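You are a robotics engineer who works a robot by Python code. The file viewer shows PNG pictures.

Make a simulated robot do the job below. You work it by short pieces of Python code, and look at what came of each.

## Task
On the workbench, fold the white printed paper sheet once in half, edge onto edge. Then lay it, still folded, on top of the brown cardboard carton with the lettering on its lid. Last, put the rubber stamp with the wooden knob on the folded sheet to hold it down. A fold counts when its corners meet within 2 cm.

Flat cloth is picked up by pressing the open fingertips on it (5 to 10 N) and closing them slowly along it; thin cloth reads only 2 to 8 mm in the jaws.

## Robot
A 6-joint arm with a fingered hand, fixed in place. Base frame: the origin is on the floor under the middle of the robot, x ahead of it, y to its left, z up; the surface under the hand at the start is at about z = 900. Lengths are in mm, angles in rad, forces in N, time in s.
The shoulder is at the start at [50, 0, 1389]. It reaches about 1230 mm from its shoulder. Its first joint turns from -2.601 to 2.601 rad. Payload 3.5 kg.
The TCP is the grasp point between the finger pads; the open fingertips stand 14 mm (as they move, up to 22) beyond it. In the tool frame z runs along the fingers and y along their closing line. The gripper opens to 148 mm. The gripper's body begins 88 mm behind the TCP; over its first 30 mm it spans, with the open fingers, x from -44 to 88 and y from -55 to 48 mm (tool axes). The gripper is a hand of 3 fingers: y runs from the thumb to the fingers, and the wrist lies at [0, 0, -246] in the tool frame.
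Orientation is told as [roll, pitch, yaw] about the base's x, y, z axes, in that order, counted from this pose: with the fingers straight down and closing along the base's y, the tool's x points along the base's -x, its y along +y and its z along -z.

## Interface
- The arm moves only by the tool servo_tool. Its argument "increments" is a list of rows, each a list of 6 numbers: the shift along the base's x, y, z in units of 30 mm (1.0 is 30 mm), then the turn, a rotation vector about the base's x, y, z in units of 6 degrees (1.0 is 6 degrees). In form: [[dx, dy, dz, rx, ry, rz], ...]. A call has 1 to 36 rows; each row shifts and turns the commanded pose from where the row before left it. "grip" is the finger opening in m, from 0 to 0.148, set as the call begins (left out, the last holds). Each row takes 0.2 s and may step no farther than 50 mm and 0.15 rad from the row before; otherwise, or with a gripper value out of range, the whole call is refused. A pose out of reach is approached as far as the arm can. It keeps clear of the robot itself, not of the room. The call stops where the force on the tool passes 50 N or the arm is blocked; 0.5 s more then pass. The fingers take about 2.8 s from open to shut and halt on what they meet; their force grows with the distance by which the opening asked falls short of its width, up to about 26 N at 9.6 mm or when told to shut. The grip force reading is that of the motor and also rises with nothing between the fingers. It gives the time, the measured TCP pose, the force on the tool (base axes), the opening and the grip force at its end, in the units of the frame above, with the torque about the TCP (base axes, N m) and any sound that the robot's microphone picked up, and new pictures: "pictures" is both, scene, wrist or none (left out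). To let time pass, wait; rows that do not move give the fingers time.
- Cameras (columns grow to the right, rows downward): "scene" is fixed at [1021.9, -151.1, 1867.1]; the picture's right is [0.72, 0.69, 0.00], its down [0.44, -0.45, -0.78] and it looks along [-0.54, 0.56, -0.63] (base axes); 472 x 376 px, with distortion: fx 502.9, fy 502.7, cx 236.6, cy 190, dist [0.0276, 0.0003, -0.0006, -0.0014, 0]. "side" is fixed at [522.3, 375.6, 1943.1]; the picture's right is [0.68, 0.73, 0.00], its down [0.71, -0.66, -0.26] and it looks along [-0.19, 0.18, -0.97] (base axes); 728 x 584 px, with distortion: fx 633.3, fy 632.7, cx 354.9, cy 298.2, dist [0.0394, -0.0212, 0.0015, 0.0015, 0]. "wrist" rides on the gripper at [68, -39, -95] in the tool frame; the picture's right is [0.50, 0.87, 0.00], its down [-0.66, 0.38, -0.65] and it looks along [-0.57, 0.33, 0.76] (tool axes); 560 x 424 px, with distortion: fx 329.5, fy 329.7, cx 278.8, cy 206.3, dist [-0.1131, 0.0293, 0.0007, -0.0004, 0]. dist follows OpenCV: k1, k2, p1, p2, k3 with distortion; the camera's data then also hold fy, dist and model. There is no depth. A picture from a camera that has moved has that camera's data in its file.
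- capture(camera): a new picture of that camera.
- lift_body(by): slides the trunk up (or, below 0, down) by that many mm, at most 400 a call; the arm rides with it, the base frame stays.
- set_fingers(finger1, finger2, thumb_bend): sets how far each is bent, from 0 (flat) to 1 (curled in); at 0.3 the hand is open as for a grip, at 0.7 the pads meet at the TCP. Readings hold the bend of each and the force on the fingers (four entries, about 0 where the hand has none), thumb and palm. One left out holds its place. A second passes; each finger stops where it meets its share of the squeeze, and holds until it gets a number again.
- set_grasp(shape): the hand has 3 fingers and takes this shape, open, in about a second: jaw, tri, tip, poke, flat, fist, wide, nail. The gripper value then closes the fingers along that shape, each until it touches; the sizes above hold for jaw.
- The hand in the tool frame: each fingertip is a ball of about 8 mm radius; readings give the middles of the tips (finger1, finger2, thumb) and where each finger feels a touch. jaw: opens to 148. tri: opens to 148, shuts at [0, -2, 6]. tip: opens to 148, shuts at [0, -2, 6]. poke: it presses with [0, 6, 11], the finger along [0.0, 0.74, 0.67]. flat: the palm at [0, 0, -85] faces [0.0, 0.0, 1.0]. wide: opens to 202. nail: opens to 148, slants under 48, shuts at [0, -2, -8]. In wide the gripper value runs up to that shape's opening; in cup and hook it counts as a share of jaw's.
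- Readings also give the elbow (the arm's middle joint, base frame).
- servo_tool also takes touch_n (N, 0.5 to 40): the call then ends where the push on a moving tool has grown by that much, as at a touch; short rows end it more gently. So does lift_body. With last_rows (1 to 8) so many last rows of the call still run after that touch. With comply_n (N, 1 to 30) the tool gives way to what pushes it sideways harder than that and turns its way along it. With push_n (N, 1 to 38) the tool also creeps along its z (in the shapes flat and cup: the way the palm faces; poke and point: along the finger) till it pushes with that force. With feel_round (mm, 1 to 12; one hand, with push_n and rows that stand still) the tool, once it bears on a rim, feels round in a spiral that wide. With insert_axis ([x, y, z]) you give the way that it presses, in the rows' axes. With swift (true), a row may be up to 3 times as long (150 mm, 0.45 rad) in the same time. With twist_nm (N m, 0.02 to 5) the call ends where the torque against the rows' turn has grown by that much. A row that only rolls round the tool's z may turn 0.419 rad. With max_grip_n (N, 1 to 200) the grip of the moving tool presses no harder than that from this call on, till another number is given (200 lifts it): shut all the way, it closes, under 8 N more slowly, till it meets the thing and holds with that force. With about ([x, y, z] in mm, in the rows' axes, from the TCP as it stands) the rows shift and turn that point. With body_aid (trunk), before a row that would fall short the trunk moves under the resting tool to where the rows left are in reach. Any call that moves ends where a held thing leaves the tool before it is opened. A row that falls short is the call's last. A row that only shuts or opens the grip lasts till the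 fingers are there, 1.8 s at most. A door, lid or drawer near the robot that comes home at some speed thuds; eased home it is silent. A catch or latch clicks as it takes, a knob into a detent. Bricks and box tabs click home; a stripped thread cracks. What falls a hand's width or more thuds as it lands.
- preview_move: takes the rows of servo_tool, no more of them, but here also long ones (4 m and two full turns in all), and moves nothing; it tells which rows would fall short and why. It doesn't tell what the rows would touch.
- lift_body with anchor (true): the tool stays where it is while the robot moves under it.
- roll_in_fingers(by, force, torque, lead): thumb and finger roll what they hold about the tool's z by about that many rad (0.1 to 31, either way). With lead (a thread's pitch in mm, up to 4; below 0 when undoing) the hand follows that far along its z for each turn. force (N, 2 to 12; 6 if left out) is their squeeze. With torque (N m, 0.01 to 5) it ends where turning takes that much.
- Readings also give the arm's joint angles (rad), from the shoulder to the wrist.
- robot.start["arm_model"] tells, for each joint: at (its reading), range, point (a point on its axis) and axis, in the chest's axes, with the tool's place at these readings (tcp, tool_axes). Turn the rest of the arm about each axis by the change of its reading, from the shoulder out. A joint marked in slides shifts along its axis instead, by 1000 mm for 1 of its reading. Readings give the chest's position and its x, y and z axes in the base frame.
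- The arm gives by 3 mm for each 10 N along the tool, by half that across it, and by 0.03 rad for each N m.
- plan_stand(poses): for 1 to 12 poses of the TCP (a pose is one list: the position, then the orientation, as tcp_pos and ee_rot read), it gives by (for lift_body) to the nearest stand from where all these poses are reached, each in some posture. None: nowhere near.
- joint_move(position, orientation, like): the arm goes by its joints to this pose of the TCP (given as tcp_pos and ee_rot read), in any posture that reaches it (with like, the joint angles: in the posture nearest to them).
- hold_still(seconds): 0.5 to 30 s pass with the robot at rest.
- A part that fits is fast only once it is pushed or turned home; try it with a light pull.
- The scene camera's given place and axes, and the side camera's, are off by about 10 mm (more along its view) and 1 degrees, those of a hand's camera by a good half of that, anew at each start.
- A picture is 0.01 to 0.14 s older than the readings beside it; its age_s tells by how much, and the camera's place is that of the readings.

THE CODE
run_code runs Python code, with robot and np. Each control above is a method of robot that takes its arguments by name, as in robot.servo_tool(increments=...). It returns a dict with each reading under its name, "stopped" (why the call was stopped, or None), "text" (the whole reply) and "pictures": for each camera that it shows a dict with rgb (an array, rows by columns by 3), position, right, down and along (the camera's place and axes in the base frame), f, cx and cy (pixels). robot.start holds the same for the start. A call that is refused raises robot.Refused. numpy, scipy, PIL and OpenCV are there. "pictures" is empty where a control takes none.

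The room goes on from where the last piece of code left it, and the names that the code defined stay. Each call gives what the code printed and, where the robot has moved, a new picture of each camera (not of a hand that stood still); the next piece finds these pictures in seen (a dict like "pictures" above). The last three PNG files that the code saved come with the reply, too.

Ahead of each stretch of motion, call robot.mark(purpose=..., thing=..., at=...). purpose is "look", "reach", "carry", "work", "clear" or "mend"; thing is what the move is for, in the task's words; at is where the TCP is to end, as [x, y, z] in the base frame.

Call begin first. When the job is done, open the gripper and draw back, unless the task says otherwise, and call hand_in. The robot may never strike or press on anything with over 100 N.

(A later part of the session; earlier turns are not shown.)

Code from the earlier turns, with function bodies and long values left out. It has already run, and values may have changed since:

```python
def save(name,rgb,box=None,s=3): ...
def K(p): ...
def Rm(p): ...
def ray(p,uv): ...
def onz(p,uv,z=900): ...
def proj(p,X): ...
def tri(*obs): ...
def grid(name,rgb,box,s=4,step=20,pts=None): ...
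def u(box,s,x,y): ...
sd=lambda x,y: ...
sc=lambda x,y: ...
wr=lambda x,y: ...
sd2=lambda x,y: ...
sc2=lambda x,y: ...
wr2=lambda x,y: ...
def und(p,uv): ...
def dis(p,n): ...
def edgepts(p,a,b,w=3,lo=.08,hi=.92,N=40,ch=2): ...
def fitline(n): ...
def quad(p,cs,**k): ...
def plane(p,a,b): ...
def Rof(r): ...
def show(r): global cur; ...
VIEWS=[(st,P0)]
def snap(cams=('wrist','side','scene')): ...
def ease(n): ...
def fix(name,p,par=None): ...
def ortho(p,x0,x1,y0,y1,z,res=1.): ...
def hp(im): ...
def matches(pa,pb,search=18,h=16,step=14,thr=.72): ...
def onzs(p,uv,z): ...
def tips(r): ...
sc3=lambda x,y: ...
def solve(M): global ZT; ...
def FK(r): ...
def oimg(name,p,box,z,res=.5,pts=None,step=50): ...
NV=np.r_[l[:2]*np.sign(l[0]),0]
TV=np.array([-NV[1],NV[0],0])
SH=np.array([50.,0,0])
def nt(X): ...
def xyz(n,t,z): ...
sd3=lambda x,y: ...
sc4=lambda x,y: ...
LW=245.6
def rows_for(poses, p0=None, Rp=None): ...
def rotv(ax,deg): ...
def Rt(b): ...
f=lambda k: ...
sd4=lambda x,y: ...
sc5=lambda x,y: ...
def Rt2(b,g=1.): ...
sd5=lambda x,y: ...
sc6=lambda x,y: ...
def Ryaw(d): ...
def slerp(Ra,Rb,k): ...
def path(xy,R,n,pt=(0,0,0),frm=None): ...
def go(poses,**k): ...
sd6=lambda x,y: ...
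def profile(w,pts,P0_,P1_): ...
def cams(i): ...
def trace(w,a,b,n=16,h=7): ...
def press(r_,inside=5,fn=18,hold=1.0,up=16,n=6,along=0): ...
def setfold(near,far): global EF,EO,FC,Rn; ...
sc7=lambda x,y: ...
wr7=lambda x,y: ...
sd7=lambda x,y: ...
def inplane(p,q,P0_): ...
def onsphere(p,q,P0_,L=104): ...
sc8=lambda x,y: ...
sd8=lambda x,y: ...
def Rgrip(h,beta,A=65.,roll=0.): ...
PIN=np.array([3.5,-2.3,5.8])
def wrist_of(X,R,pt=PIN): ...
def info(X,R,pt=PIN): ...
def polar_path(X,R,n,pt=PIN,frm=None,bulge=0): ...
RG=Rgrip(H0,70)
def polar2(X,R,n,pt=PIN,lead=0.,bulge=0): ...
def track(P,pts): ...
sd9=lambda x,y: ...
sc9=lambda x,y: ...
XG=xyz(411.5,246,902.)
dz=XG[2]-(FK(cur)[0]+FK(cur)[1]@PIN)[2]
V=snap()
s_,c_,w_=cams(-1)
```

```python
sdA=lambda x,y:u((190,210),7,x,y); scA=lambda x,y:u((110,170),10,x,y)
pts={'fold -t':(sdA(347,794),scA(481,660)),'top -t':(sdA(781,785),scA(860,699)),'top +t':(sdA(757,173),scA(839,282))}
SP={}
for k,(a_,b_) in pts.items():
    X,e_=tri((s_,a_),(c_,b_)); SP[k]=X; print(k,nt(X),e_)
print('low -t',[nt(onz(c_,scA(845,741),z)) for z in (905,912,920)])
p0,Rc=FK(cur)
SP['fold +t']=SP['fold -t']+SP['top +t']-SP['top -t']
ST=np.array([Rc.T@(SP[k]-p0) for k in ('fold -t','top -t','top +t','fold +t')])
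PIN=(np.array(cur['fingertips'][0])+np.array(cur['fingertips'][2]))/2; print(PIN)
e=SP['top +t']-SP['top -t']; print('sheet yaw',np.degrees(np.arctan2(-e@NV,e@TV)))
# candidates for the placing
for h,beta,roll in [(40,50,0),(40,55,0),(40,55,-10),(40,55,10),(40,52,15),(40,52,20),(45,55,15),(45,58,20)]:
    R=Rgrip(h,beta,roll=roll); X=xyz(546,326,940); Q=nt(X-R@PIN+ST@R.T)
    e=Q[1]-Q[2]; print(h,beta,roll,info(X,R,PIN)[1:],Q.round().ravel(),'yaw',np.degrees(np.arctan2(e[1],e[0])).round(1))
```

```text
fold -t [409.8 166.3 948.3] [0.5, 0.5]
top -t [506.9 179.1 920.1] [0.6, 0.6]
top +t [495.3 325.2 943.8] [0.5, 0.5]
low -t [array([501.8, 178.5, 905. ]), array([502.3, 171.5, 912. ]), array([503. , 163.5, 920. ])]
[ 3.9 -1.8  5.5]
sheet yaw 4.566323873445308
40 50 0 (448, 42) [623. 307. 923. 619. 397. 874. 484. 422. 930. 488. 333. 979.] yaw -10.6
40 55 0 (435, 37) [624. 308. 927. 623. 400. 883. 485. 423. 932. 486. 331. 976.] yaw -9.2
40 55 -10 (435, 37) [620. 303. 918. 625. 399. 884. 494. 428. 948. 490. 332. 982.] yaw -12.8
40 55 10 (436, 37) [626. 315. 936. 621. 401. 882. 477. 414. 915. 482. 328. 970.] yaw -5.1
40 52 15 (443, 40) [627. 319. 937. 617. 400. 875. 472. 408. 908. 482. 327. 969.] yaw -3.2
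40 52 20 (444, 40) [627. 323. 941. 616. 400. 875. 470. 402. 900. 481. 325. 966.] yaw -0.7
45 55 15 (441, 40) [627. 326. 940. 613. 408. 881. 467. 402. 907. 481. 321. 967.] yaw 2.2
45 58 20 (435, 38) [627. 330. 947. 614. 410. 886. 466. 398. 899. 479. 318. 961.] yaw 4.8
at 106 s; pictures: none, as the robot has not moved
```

```python
RPL=Rgrip(41,52,roll=12); XPL=xyz(550,325,1014)
print(info(XPL,RPL,PIN), nt(XPL-RPL@PIN+ST@RPL.T).round())
zw=wrist_of(XPL,RPL,PIN)[2]; p0,Rc=FK(cur); up=zw-(p0[2]-LW*Rc[2,2]); print(up)
show(robot.lift_body(by=round(up,1)))
P=polar_path(XPL,RPL,20,pt=PIN,bulge=2)
for T in track(P,ST)[::3]: print(nt(T).round().ravel())
go(P)
snap(); V=snap(); s_,c_,w_=cams(-1)
print(nt(tips(cur)))
grid('a.png',V['scene']['rgb'],(140,120,280,250),7,20)
grid('c.png',V['side']['rgb'],(220,130,420,320),5,20)
```

```text
(array([ 403.8,  192.4, 1169.3]), 447, 41) [[ 631.  317. 1009.]
 [ 621.  400.  950.]
 [ 477.  409.  986.]
 [ 487.  326. 1045.]]
133.52310648312096
{'stopped': None, 't': 107.5, 'tcp_pos': [167.3, 458.4, 1085.1], 'ee_rot': [1.183, 0.402, -1.637], 'ft_force': [0.8, -0.5, -0.6], 'ft_torque': [0.0, 0.04, -0.01], 'opening': 0.6, 'grip_force': 0.1, 'bend': [0.7, 0.42, 0.7], 'finger forces': [0.0, 0.0, 0.0, 0.0, 0.0, 0.1], 'fingertips': [[7.7, 5.3, 5.2], [-51.9, 30.0, 5.9], [0.1, -8.9, 5.8]], 'joint angles': [-1.822, 0.0, 0.005, 0.005, -1.211, -1.719, 2.058], 'chest position': [-0.2, 0.3, 1170.5]}
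[ 423.  168. 1083.  519.  184. 1053.  502.  330. 1076.  406.  314. 1106.]
[ 482.  185. 1079.  573.  217. 1046.  532.  358. 1066.  441.  326. 1100.]
[ 552.  214. 1071.  630.  266. 1031.  557.  393. 1051.  478.  342. 1090.]
[ 608.  250. 1058.  667.  319. 1011.  562.  422. 1032.  503.  353. 1078.]
[ 638.  283. 1041.  672.  363.  988.  544.  434. 1013.  510.  353. 1065.]
[ 643.  305. 1024.  653.  389.  968.  513.  428.  998.  502.  343. 1055.]
[ 634.  316. 1012.  627.  399.  954.  484.  413.  989.  490.  330. 1048.]
{'stopped': None, 't': 112.1, 'tcp_pos': [220.9, 613.8, 1018.4], 'ee_rot': [0.9, 0.183, -0.221], 'ft_force': [0.3, 1.1, 0.2], 'ft_torque': [0.02, -0.01, 0.01], 'opening': 0.7, 'grip_force': 0.0, 'bend': [0.7, 0.42, 0.7], 'finger forces': [0.0, 0.0, 0.0, 0.0, 0.0, 0.0], 'fingertips': [[7.7, 5.3, 5.2], [-51.9, 30.0, 5.9], [0.1, -8.9, 5.8]], 'joint angles': [-1.216, 0.0, 0.003, 0.003, 0.34, -0.705, -0.204], "joints allow a turn about the tool's z of": [3.142, -2.793], 'chest position': [0.9, 0.8, 1168.0]}
[[ 553.1  330.2 1020.7]
 [ 600.3  286.9 1028.5]
 [ 549.   321.2 1008. ]]
at 112 s; pictures: scene, wrist, side, a.png, c.png
```

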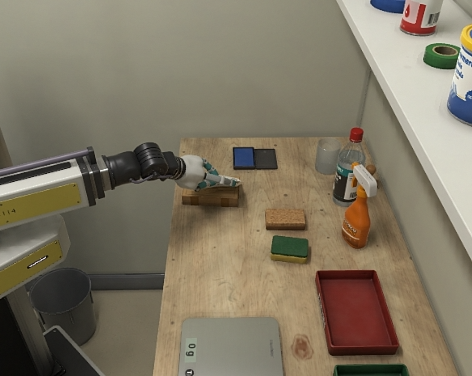

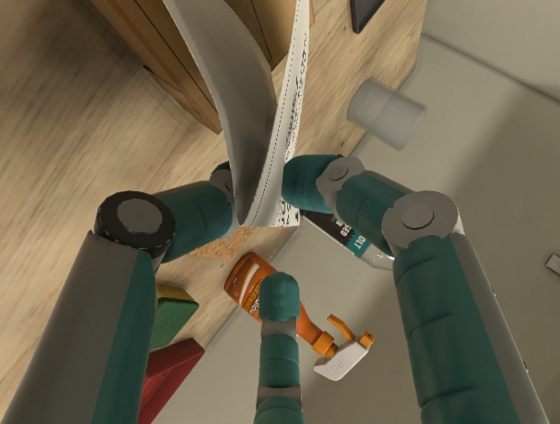

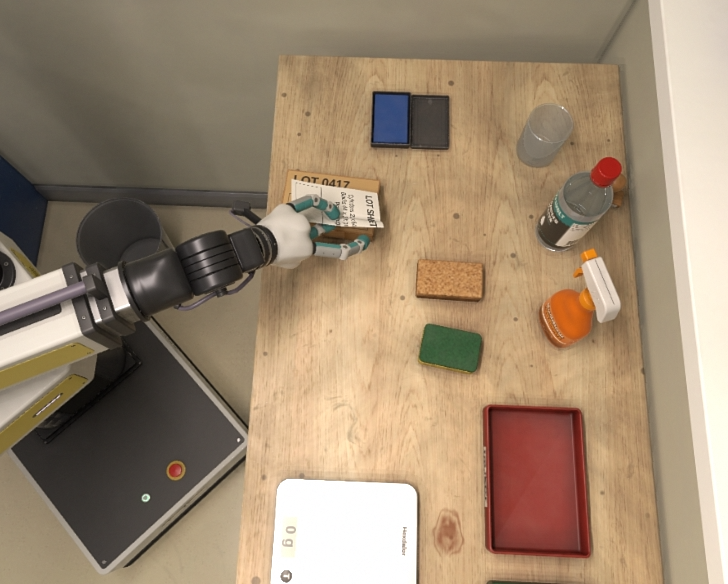

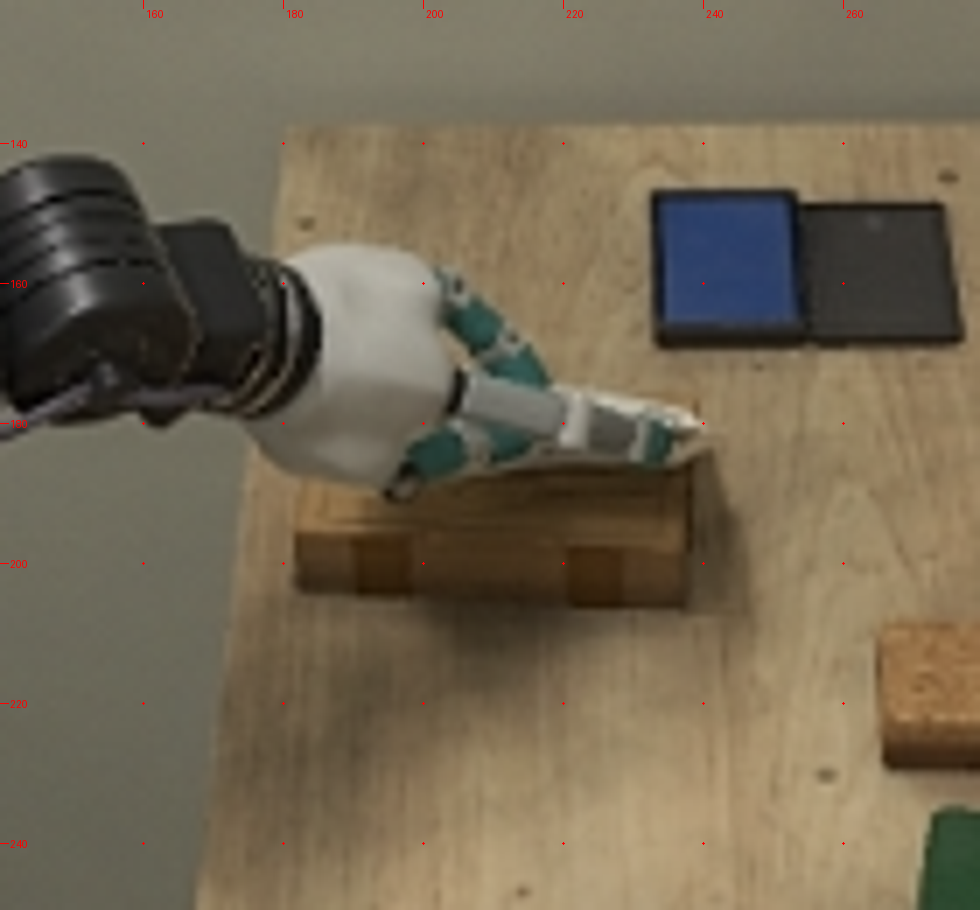

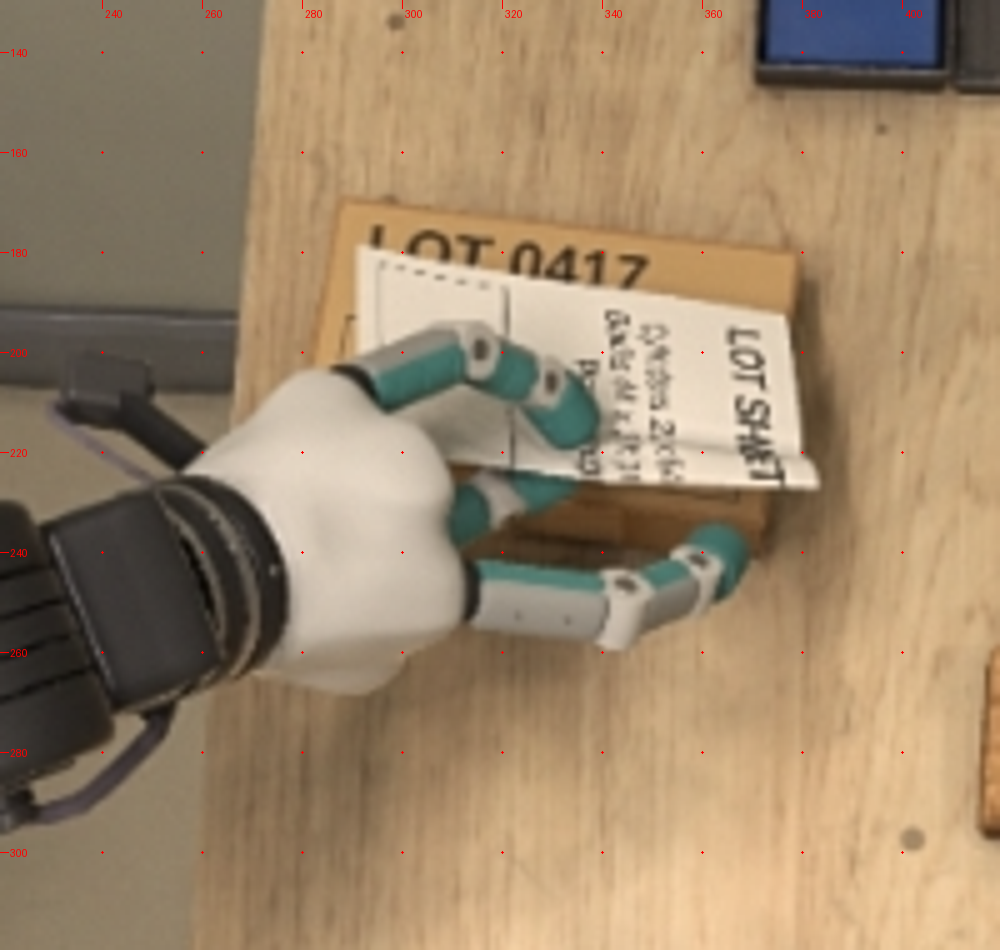

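```python
p0,Rc=FK(cur)
for q in [(0,-9,6),(0,-25,-8),(0,-45,-35),(0,-36,6),(0,-58,-38),(0,-40,-88)]: print(q,nt(p0+Rc@np.array(q,float))-[0,0,66])
show(robot.lift_body(by=-66))
V=snap(); s_,c_,w_=cams(-1)
print(nt(tips(cur)))
grid('a.png',V['scene']['rgb'],(140,140,280,250),7,20)
grid('c.png',V['side']['rgb'],(220,130,420,320),5,20)
```

```text
(0, -9, 6) [549.1 321.2 941.8]
(0, -25, -8) [531.2 310.3 938. ]
(0, -45, -35) [503.2 291.9 939.1]
(0, -36, 6) [533.  315.2 921. ]
(0, -58, -38) [493.6 287.4 931. ]
(0, -40, -88) [474.7 265.3 975.4]
{'stopped': None, 't': 113.4, 'tcp_pos': [221.3, 612.5, 953.3], 'ee_rot': [0.897, 0.18, -0.221], 'ft_force': [0.7, 0.2, -0.4], 'ft_torque': [0.0, 0.04, 0.0], 'opening': 0.7, 'grip_force': 0.1, 'bend': [0.7, 0.42, 0.7], 'finger forces': [0.0, 0.0, 0.0, 0.1, 0.1, 0.0], 'fingertips': [[7.7, 5.3, 5.2], [-51.9, 30.0, 5.9], [0.1, -8.9, 5.8]], 'joint angles': [-1.216, 0.0, 0.003, 0.003, 0.337, -0.707, -0.201], 'chest position': [-1.0, 0.2, 1104.0]}
[[552.5 329.  955.6]
 [599.7 285.8 963.5]
 [548.4 319.9 942.9]]
at 113 s; pictures: scene, wrist, side, a.png, c.png
```

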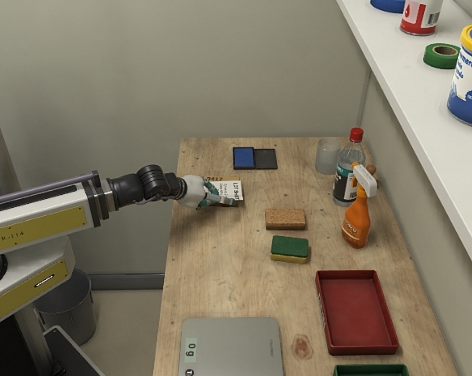

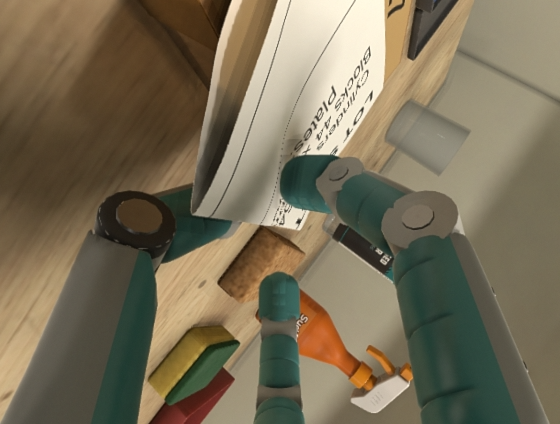

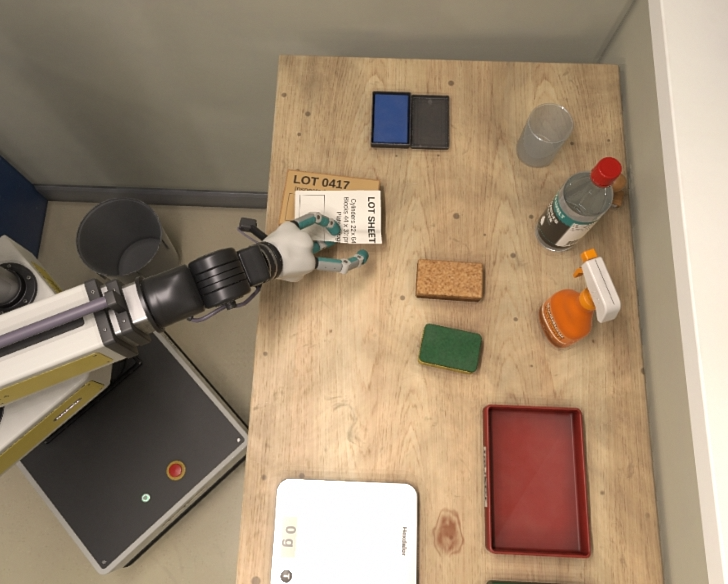

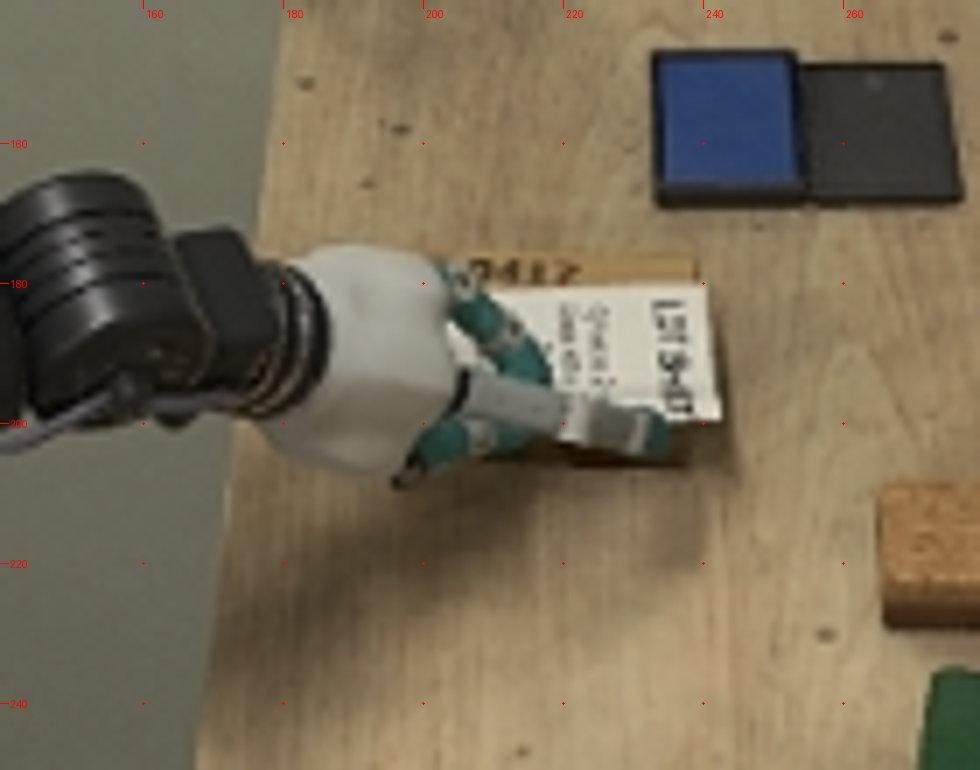

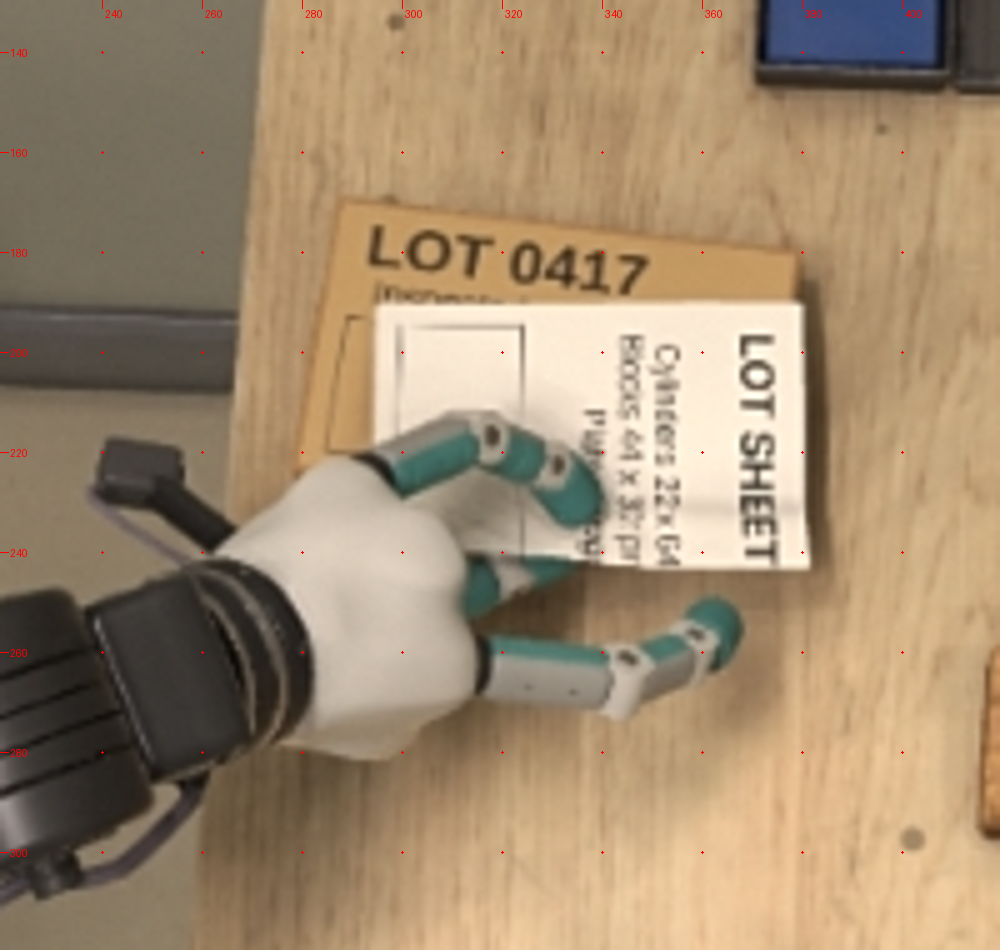

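```python
robot.mark(purpose='clear',thing='white printed paper sheet',at=[float(v) for v in xyz(560,288,953).round()])
show(robot.set_fingers(finger1=0.62,thumb_bend=0.56))
V=snap(); s_,c_,w_=cams(-1)
print(nt(tips(cur)))
grid('a.png',V['scene']['rgb'],(140,140,280,250),7,20)
grid('c.png',V['side']['rgb'],(220,130,420,320),5,20)
```

```text
{'stopped': None, 't': 114.3, 'tcp_pos': [221.3, 612.6, 953.2], 'ee_rot': [0.897, 0.18, -0.221], 'ft_force': [-0.3, 0.7, -0.2], 'mean force': [-0.07, 0.21, -0.26], 'ft_torque': [0.04, -0.03, -0.01], 'opening': 34.0, 'grip_force': 0.0, 'bend': [0.62, 0.42, 0.56], 'finger forces': [0.0, 0.1, 0.1, 0.1, 0.0, 0.0], 'fingertips': [[18.9, 10.5, 6.1], [-51.9, 30.0, 5.9], [-0.2, -32.8, 6.1]], 'joint angles': [-1.216, 0.0, 0.003, 0.003, 0.337, -0.709, -0.201], 'chest position': [-1.0, 0.2, 1104.0]}
[[550.2 340.  960.9]
 [599.7 285.8 963.4]
 [534.5 314.6 924.2]]
at 114 s; pictures: scene, wrist, side, a.png, c.png
```

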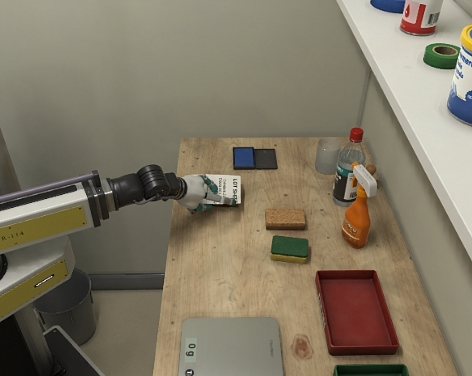

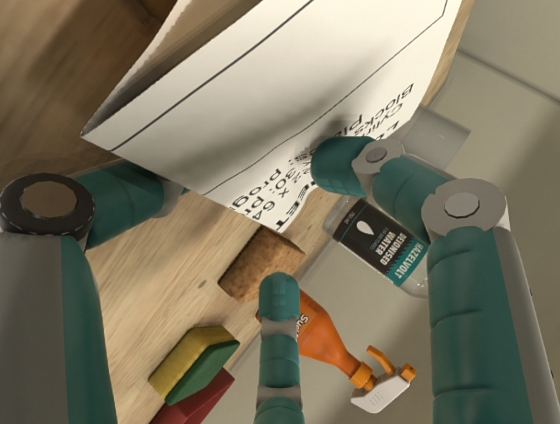

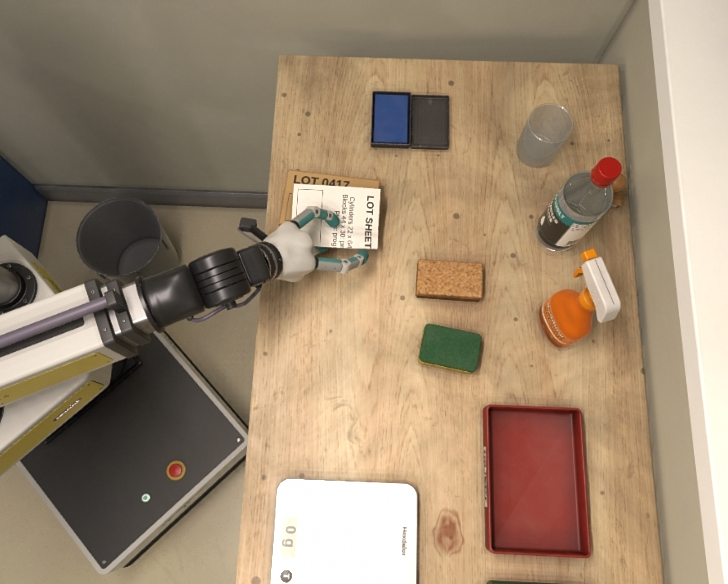

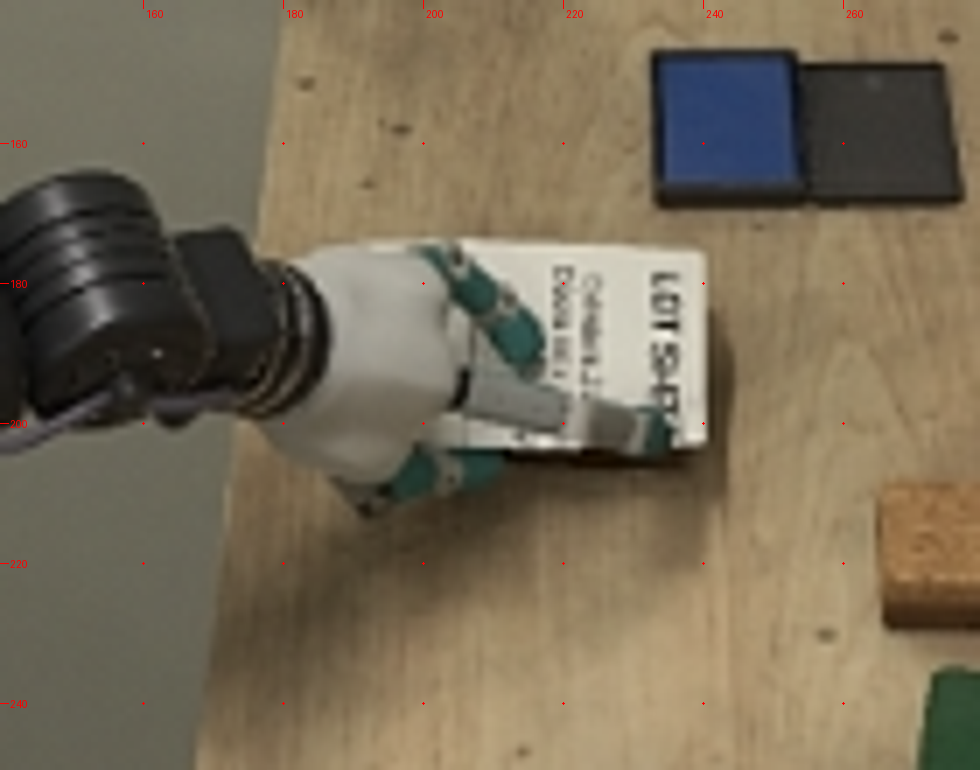

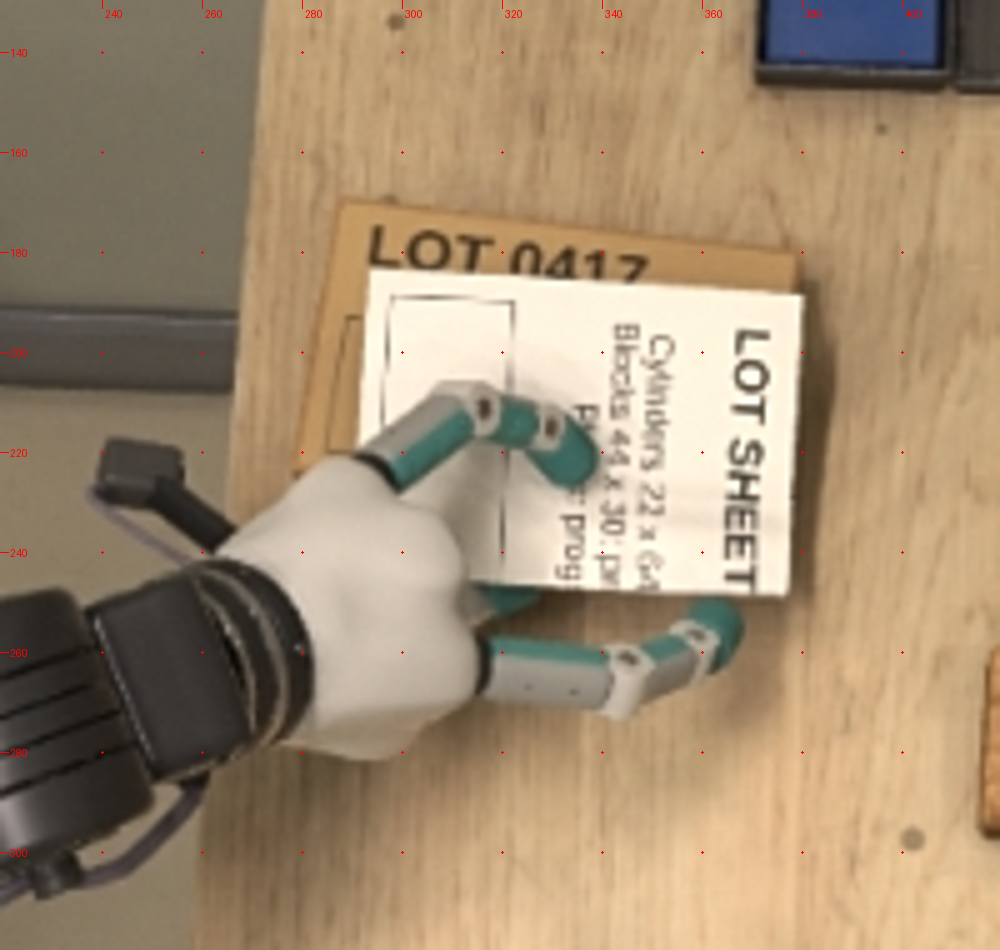

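```python
sdB=lambda x,y:u((220,130),5,x,y); scB=lambda x,y:u((140,140),7,x,y)
cf=tri((s_,sdB(804,295)),(c_,scB(706,252))); ff=tri((s_,sdB(787,596)),(c_,scB(708,446))); print(nt(cf[0]),cf[1],nt(ff[0]),ff[1])
print('fold near',[nt(onz(w_,(82,134),z)) for z in (934,937,940)],'top near',nt(onz(s_,sdB(369,268),cf[0][2])))
p0,Rc=FK(cur); w0=(p0-LW*Rc[:,2]); print(nt(w0),np.linalg.norm((w0-SH)[:2]))
```

```text
[632.4 407.3 960.2] [0.5, 0.5] [630.3 306.7 937.3] [0.6, 0.6]
fold near [array([483.7, 307.9, 934. ]), array([481.3, 308.5, 937. ]), array([478.9, 309.1, 940. ])] top near [483.5 411.7 960.2]
[ 404.5  191.2 1104. ] 447.4044033747879
at 114 s; pictures: none, as the robot has not moved
```

```python
p0,Rc=FK(cur); w0=(p0-LW*Rc[:,2])
go([(w0[:2]+NV[:2]*3*k,np.array([0,0,-LW]),rotv([0,0,1],-11*k)@Rc) for k in np.cumsum(ease(4))])
print(nt(tips(cur)))
V=snap(); s_,c_,w_=cams(-1)
assert nt(tips(cur))[2,1]<296
show(robot.lift_body(by=122))
V=snap(); s_,c_,w_=cams(-1); IV1=len(VIEWS)-1
grid('a.png',V['scene']['rgb'],(140,140,280,250),7,20)
grid('b.png',V['wrist']['rgb'],(0,0,560,424),2,40)
grid('c.png',V['side']['rgb'],(220,130,420,320),5,20)
```

```text
{'stopped': None, 't': 115.5, 'tcp_pos': [259.9, 608.8, 952.2], 'ee_rot': [0.896, 0.185, -0.417], 'ft_force': [0.7, -0.2, 0.8], 'ft_torque': [0.0, 0.01, 0.01], 'opening': 34.4, 'grip_force': 0.0, 'bend': [0.62, 0.42, 0.56], 'finger forces': [0.0, 0.0, 0.0, 0.1, 0.0, 0.1], 'fingertips': [[19.8, 11.9, 6.2], [-51.9, 30.0, 5.9], [0.5, -33.6, 6.0]], 'joint angles': [-1.213, 0.0, 0.005, 0.005, 0.113, -0.667, 0.091], "joints allow a turn about the tool's z of": [2.793, -2.967], 'chest position': [-1.0, 0.2, 1104.0]}
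[[579.9 310.9 961.2]
 [617.4 247.1 962.1]
 [558.  288.7 922.8]]
{'stopped': None, 't': 117.2, 'tcp_pos': [260.2, 609.9, 1075.1], 'ee_rot': [0.896, 0.184, -0.417], 'ft_force': [-0.6, 0.6, -0.3], 'ft_torque': [0.0, 0.0, -0.01], 'opening': 34.4, 'grip_force': 0.0, 'bend': [0.62, 0.42, 0.56], 'finger forces': [0.0, 0.0, 0.0, 0.0, 0.1, 0.0], 'fingertips': [[19.8, 11.9, 6.2], [-51.9, 30.0, 5.9], [0.5, -33.6, 6.0]], 'joint angles': [-1.213, 0.0, 0.005, 0.005, 0.112, -0.668, 0.091], 'chest position': [-0.3, -0.6, 1226.7]}
at 117 s; pictures: scene, wrist, side, a.png, b.png, c.png
```

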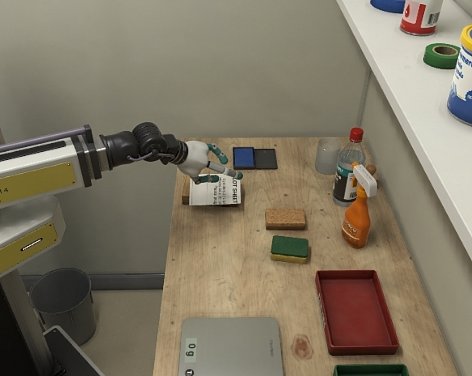

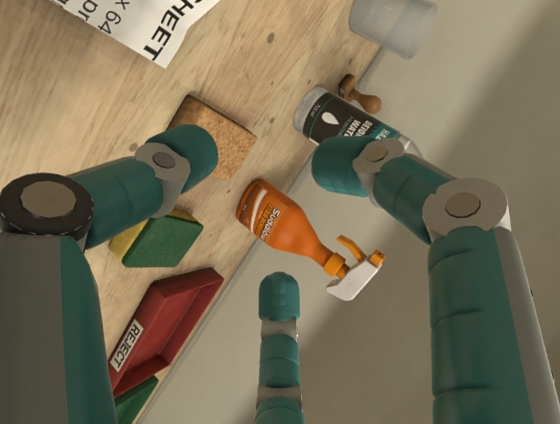

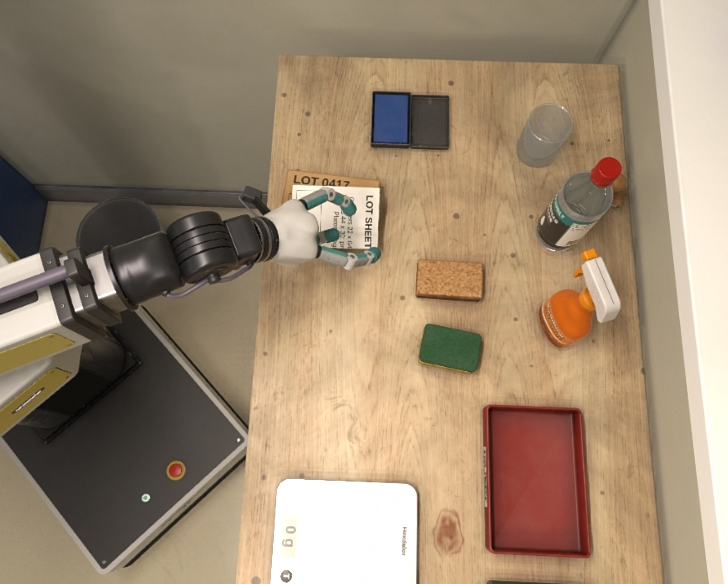

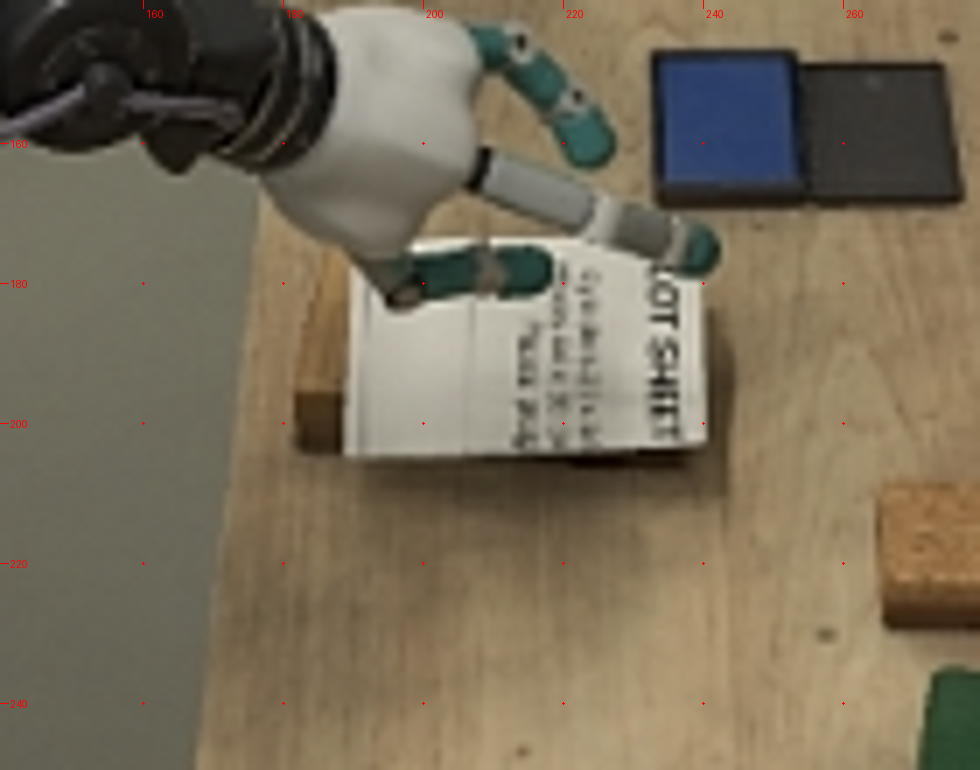

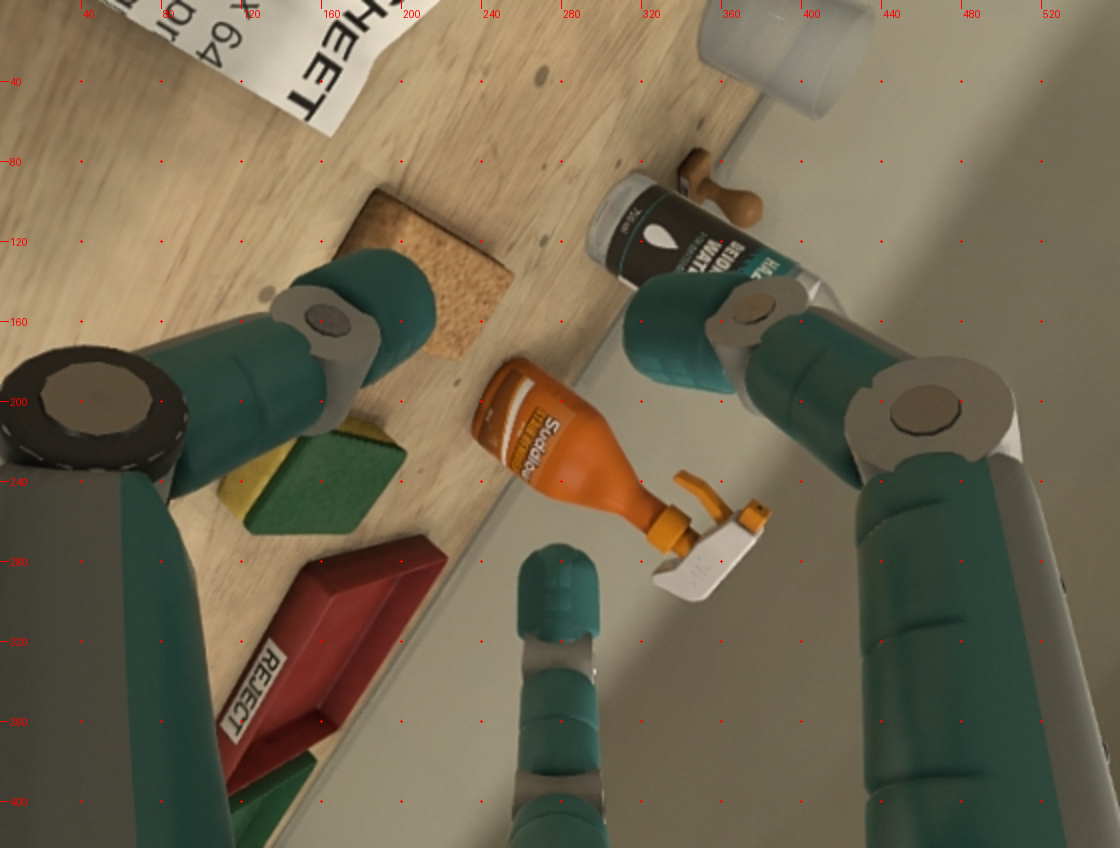

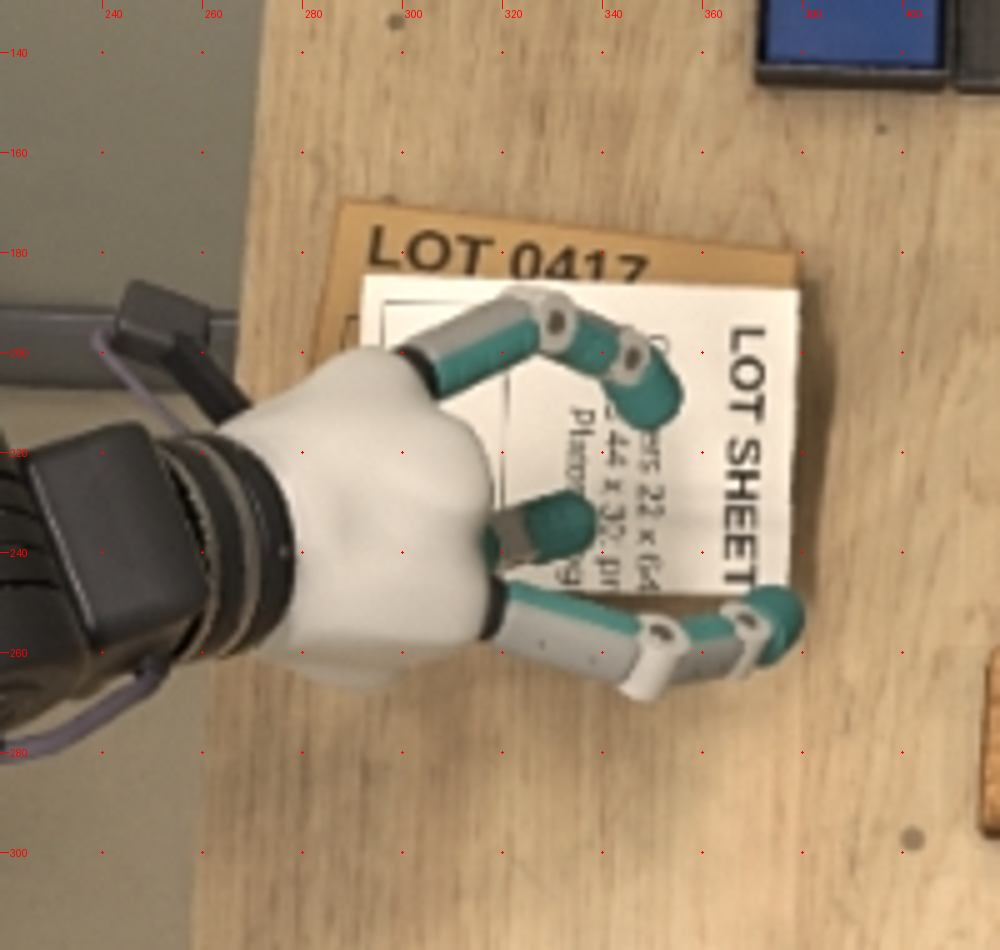

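```python
snap()
print(len(VIEWS))
from PIL import Image
s,sc,w=cams(len(VIEWS)-1)
Image.fromarray(s['rgb']).resize((1456,1168),Image.LANCZOS).save('a.png')
Image.fromarray(sc['rgb']).resize((1416,1128),Image.LANCZOS).save('b.png')
Image.fromarray(w['rgb']).resize((1120,848),Image.LANCZOS).save('c.png')
print(cur['text'])
```

```text
50
t: 117.2
tcp_pos: [260.2, 609.9, 1075.1]
ee_rot: [0.896, 0.184, -0.417]
ft_force: [-0.6, 0.6, -0.3]
ft_torque: [0.0, 0.0, -0.01]
opening: 34.4
grip_force: 0.0
shape: fingers
bend: [0.62, 0.42, 0.56]
finger forces: [0.0, 0.0, 0.0, 0.0, 0.1, 0.0]
fingertips: [[19.8, 11.9, 6.2], [-51.9, 30.0, 5.9], [0.5, -33.6, 6.0]]
joint angles: [-1.213, 0.0, 0.005, 0.005, 0.112, -0.668, 0.091]
elbow: [172.8, 325.5, 1226.4]
trunk travel left (down, up): [-740.0, 230.0]
chest position: [-0.3, -0.6, 1226.7]
chest axes: [[1.0, 0.0, 0.0001], [0.0, 1.0, -0.0001], [-0.0001, 0.0001, 1.0]]
at 117 s; pictures: a.png, b.png, c.png
```

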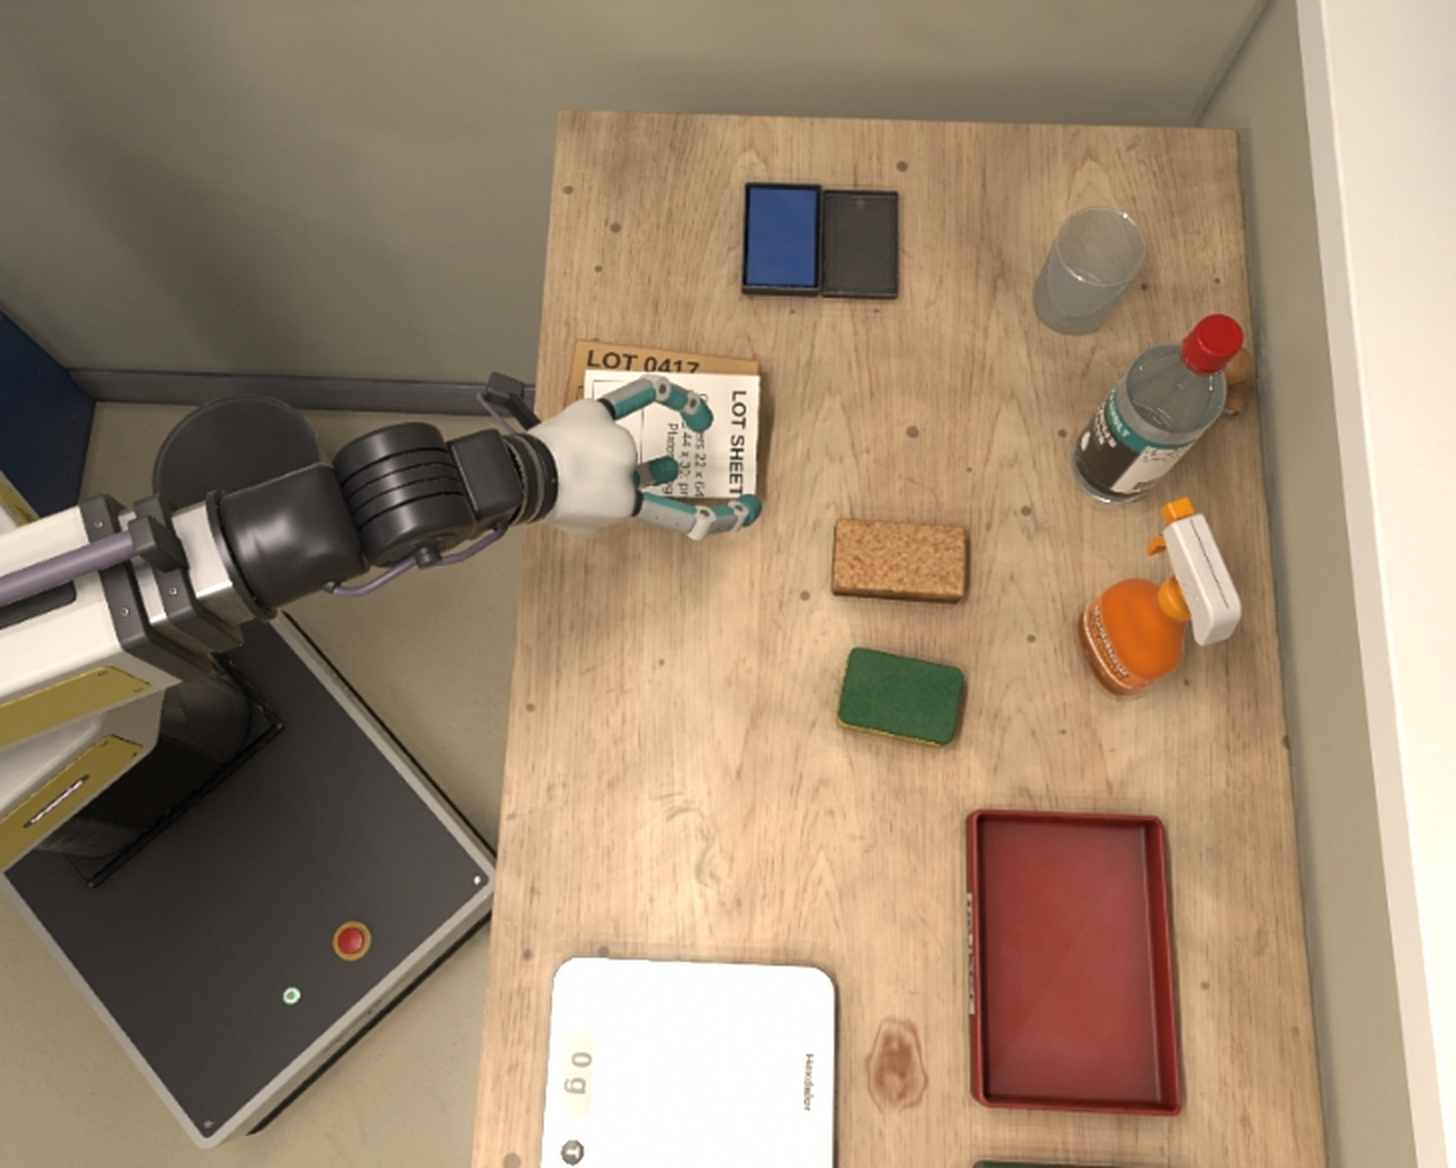

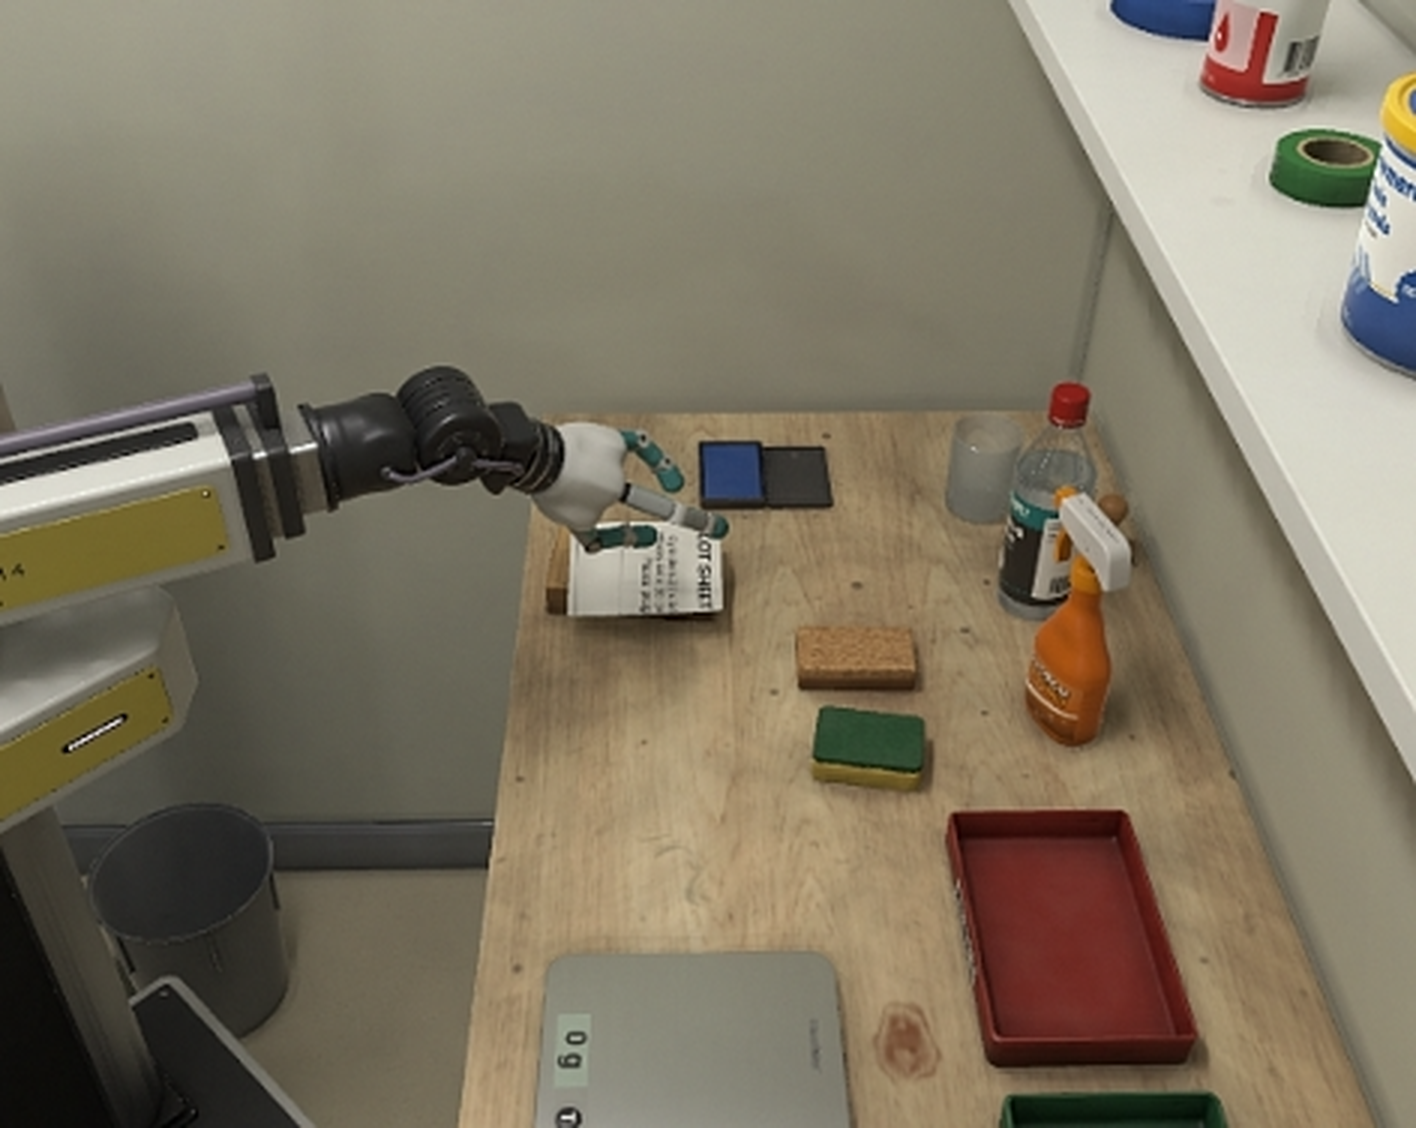

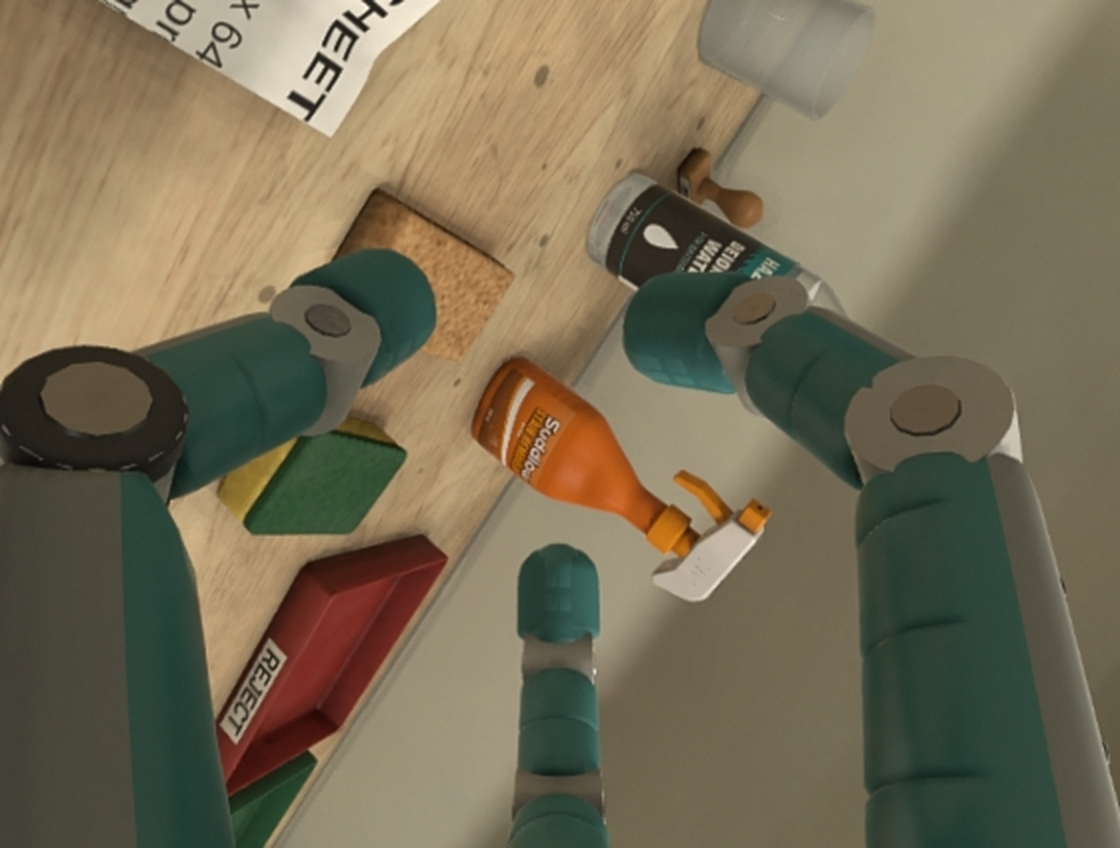

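```python
IV2=len(VIEWS)-1
grid('a.png',w['rgb'],(280,0,460,180),6,20)
grid('b.png',s['rgb'],(500,90,650,270),6,20)
grid('c.png',sc['rgb'],(300,115,400,255),8,10)
```

```text
at 117 s; pictures: a.png, b.png, c.png
```

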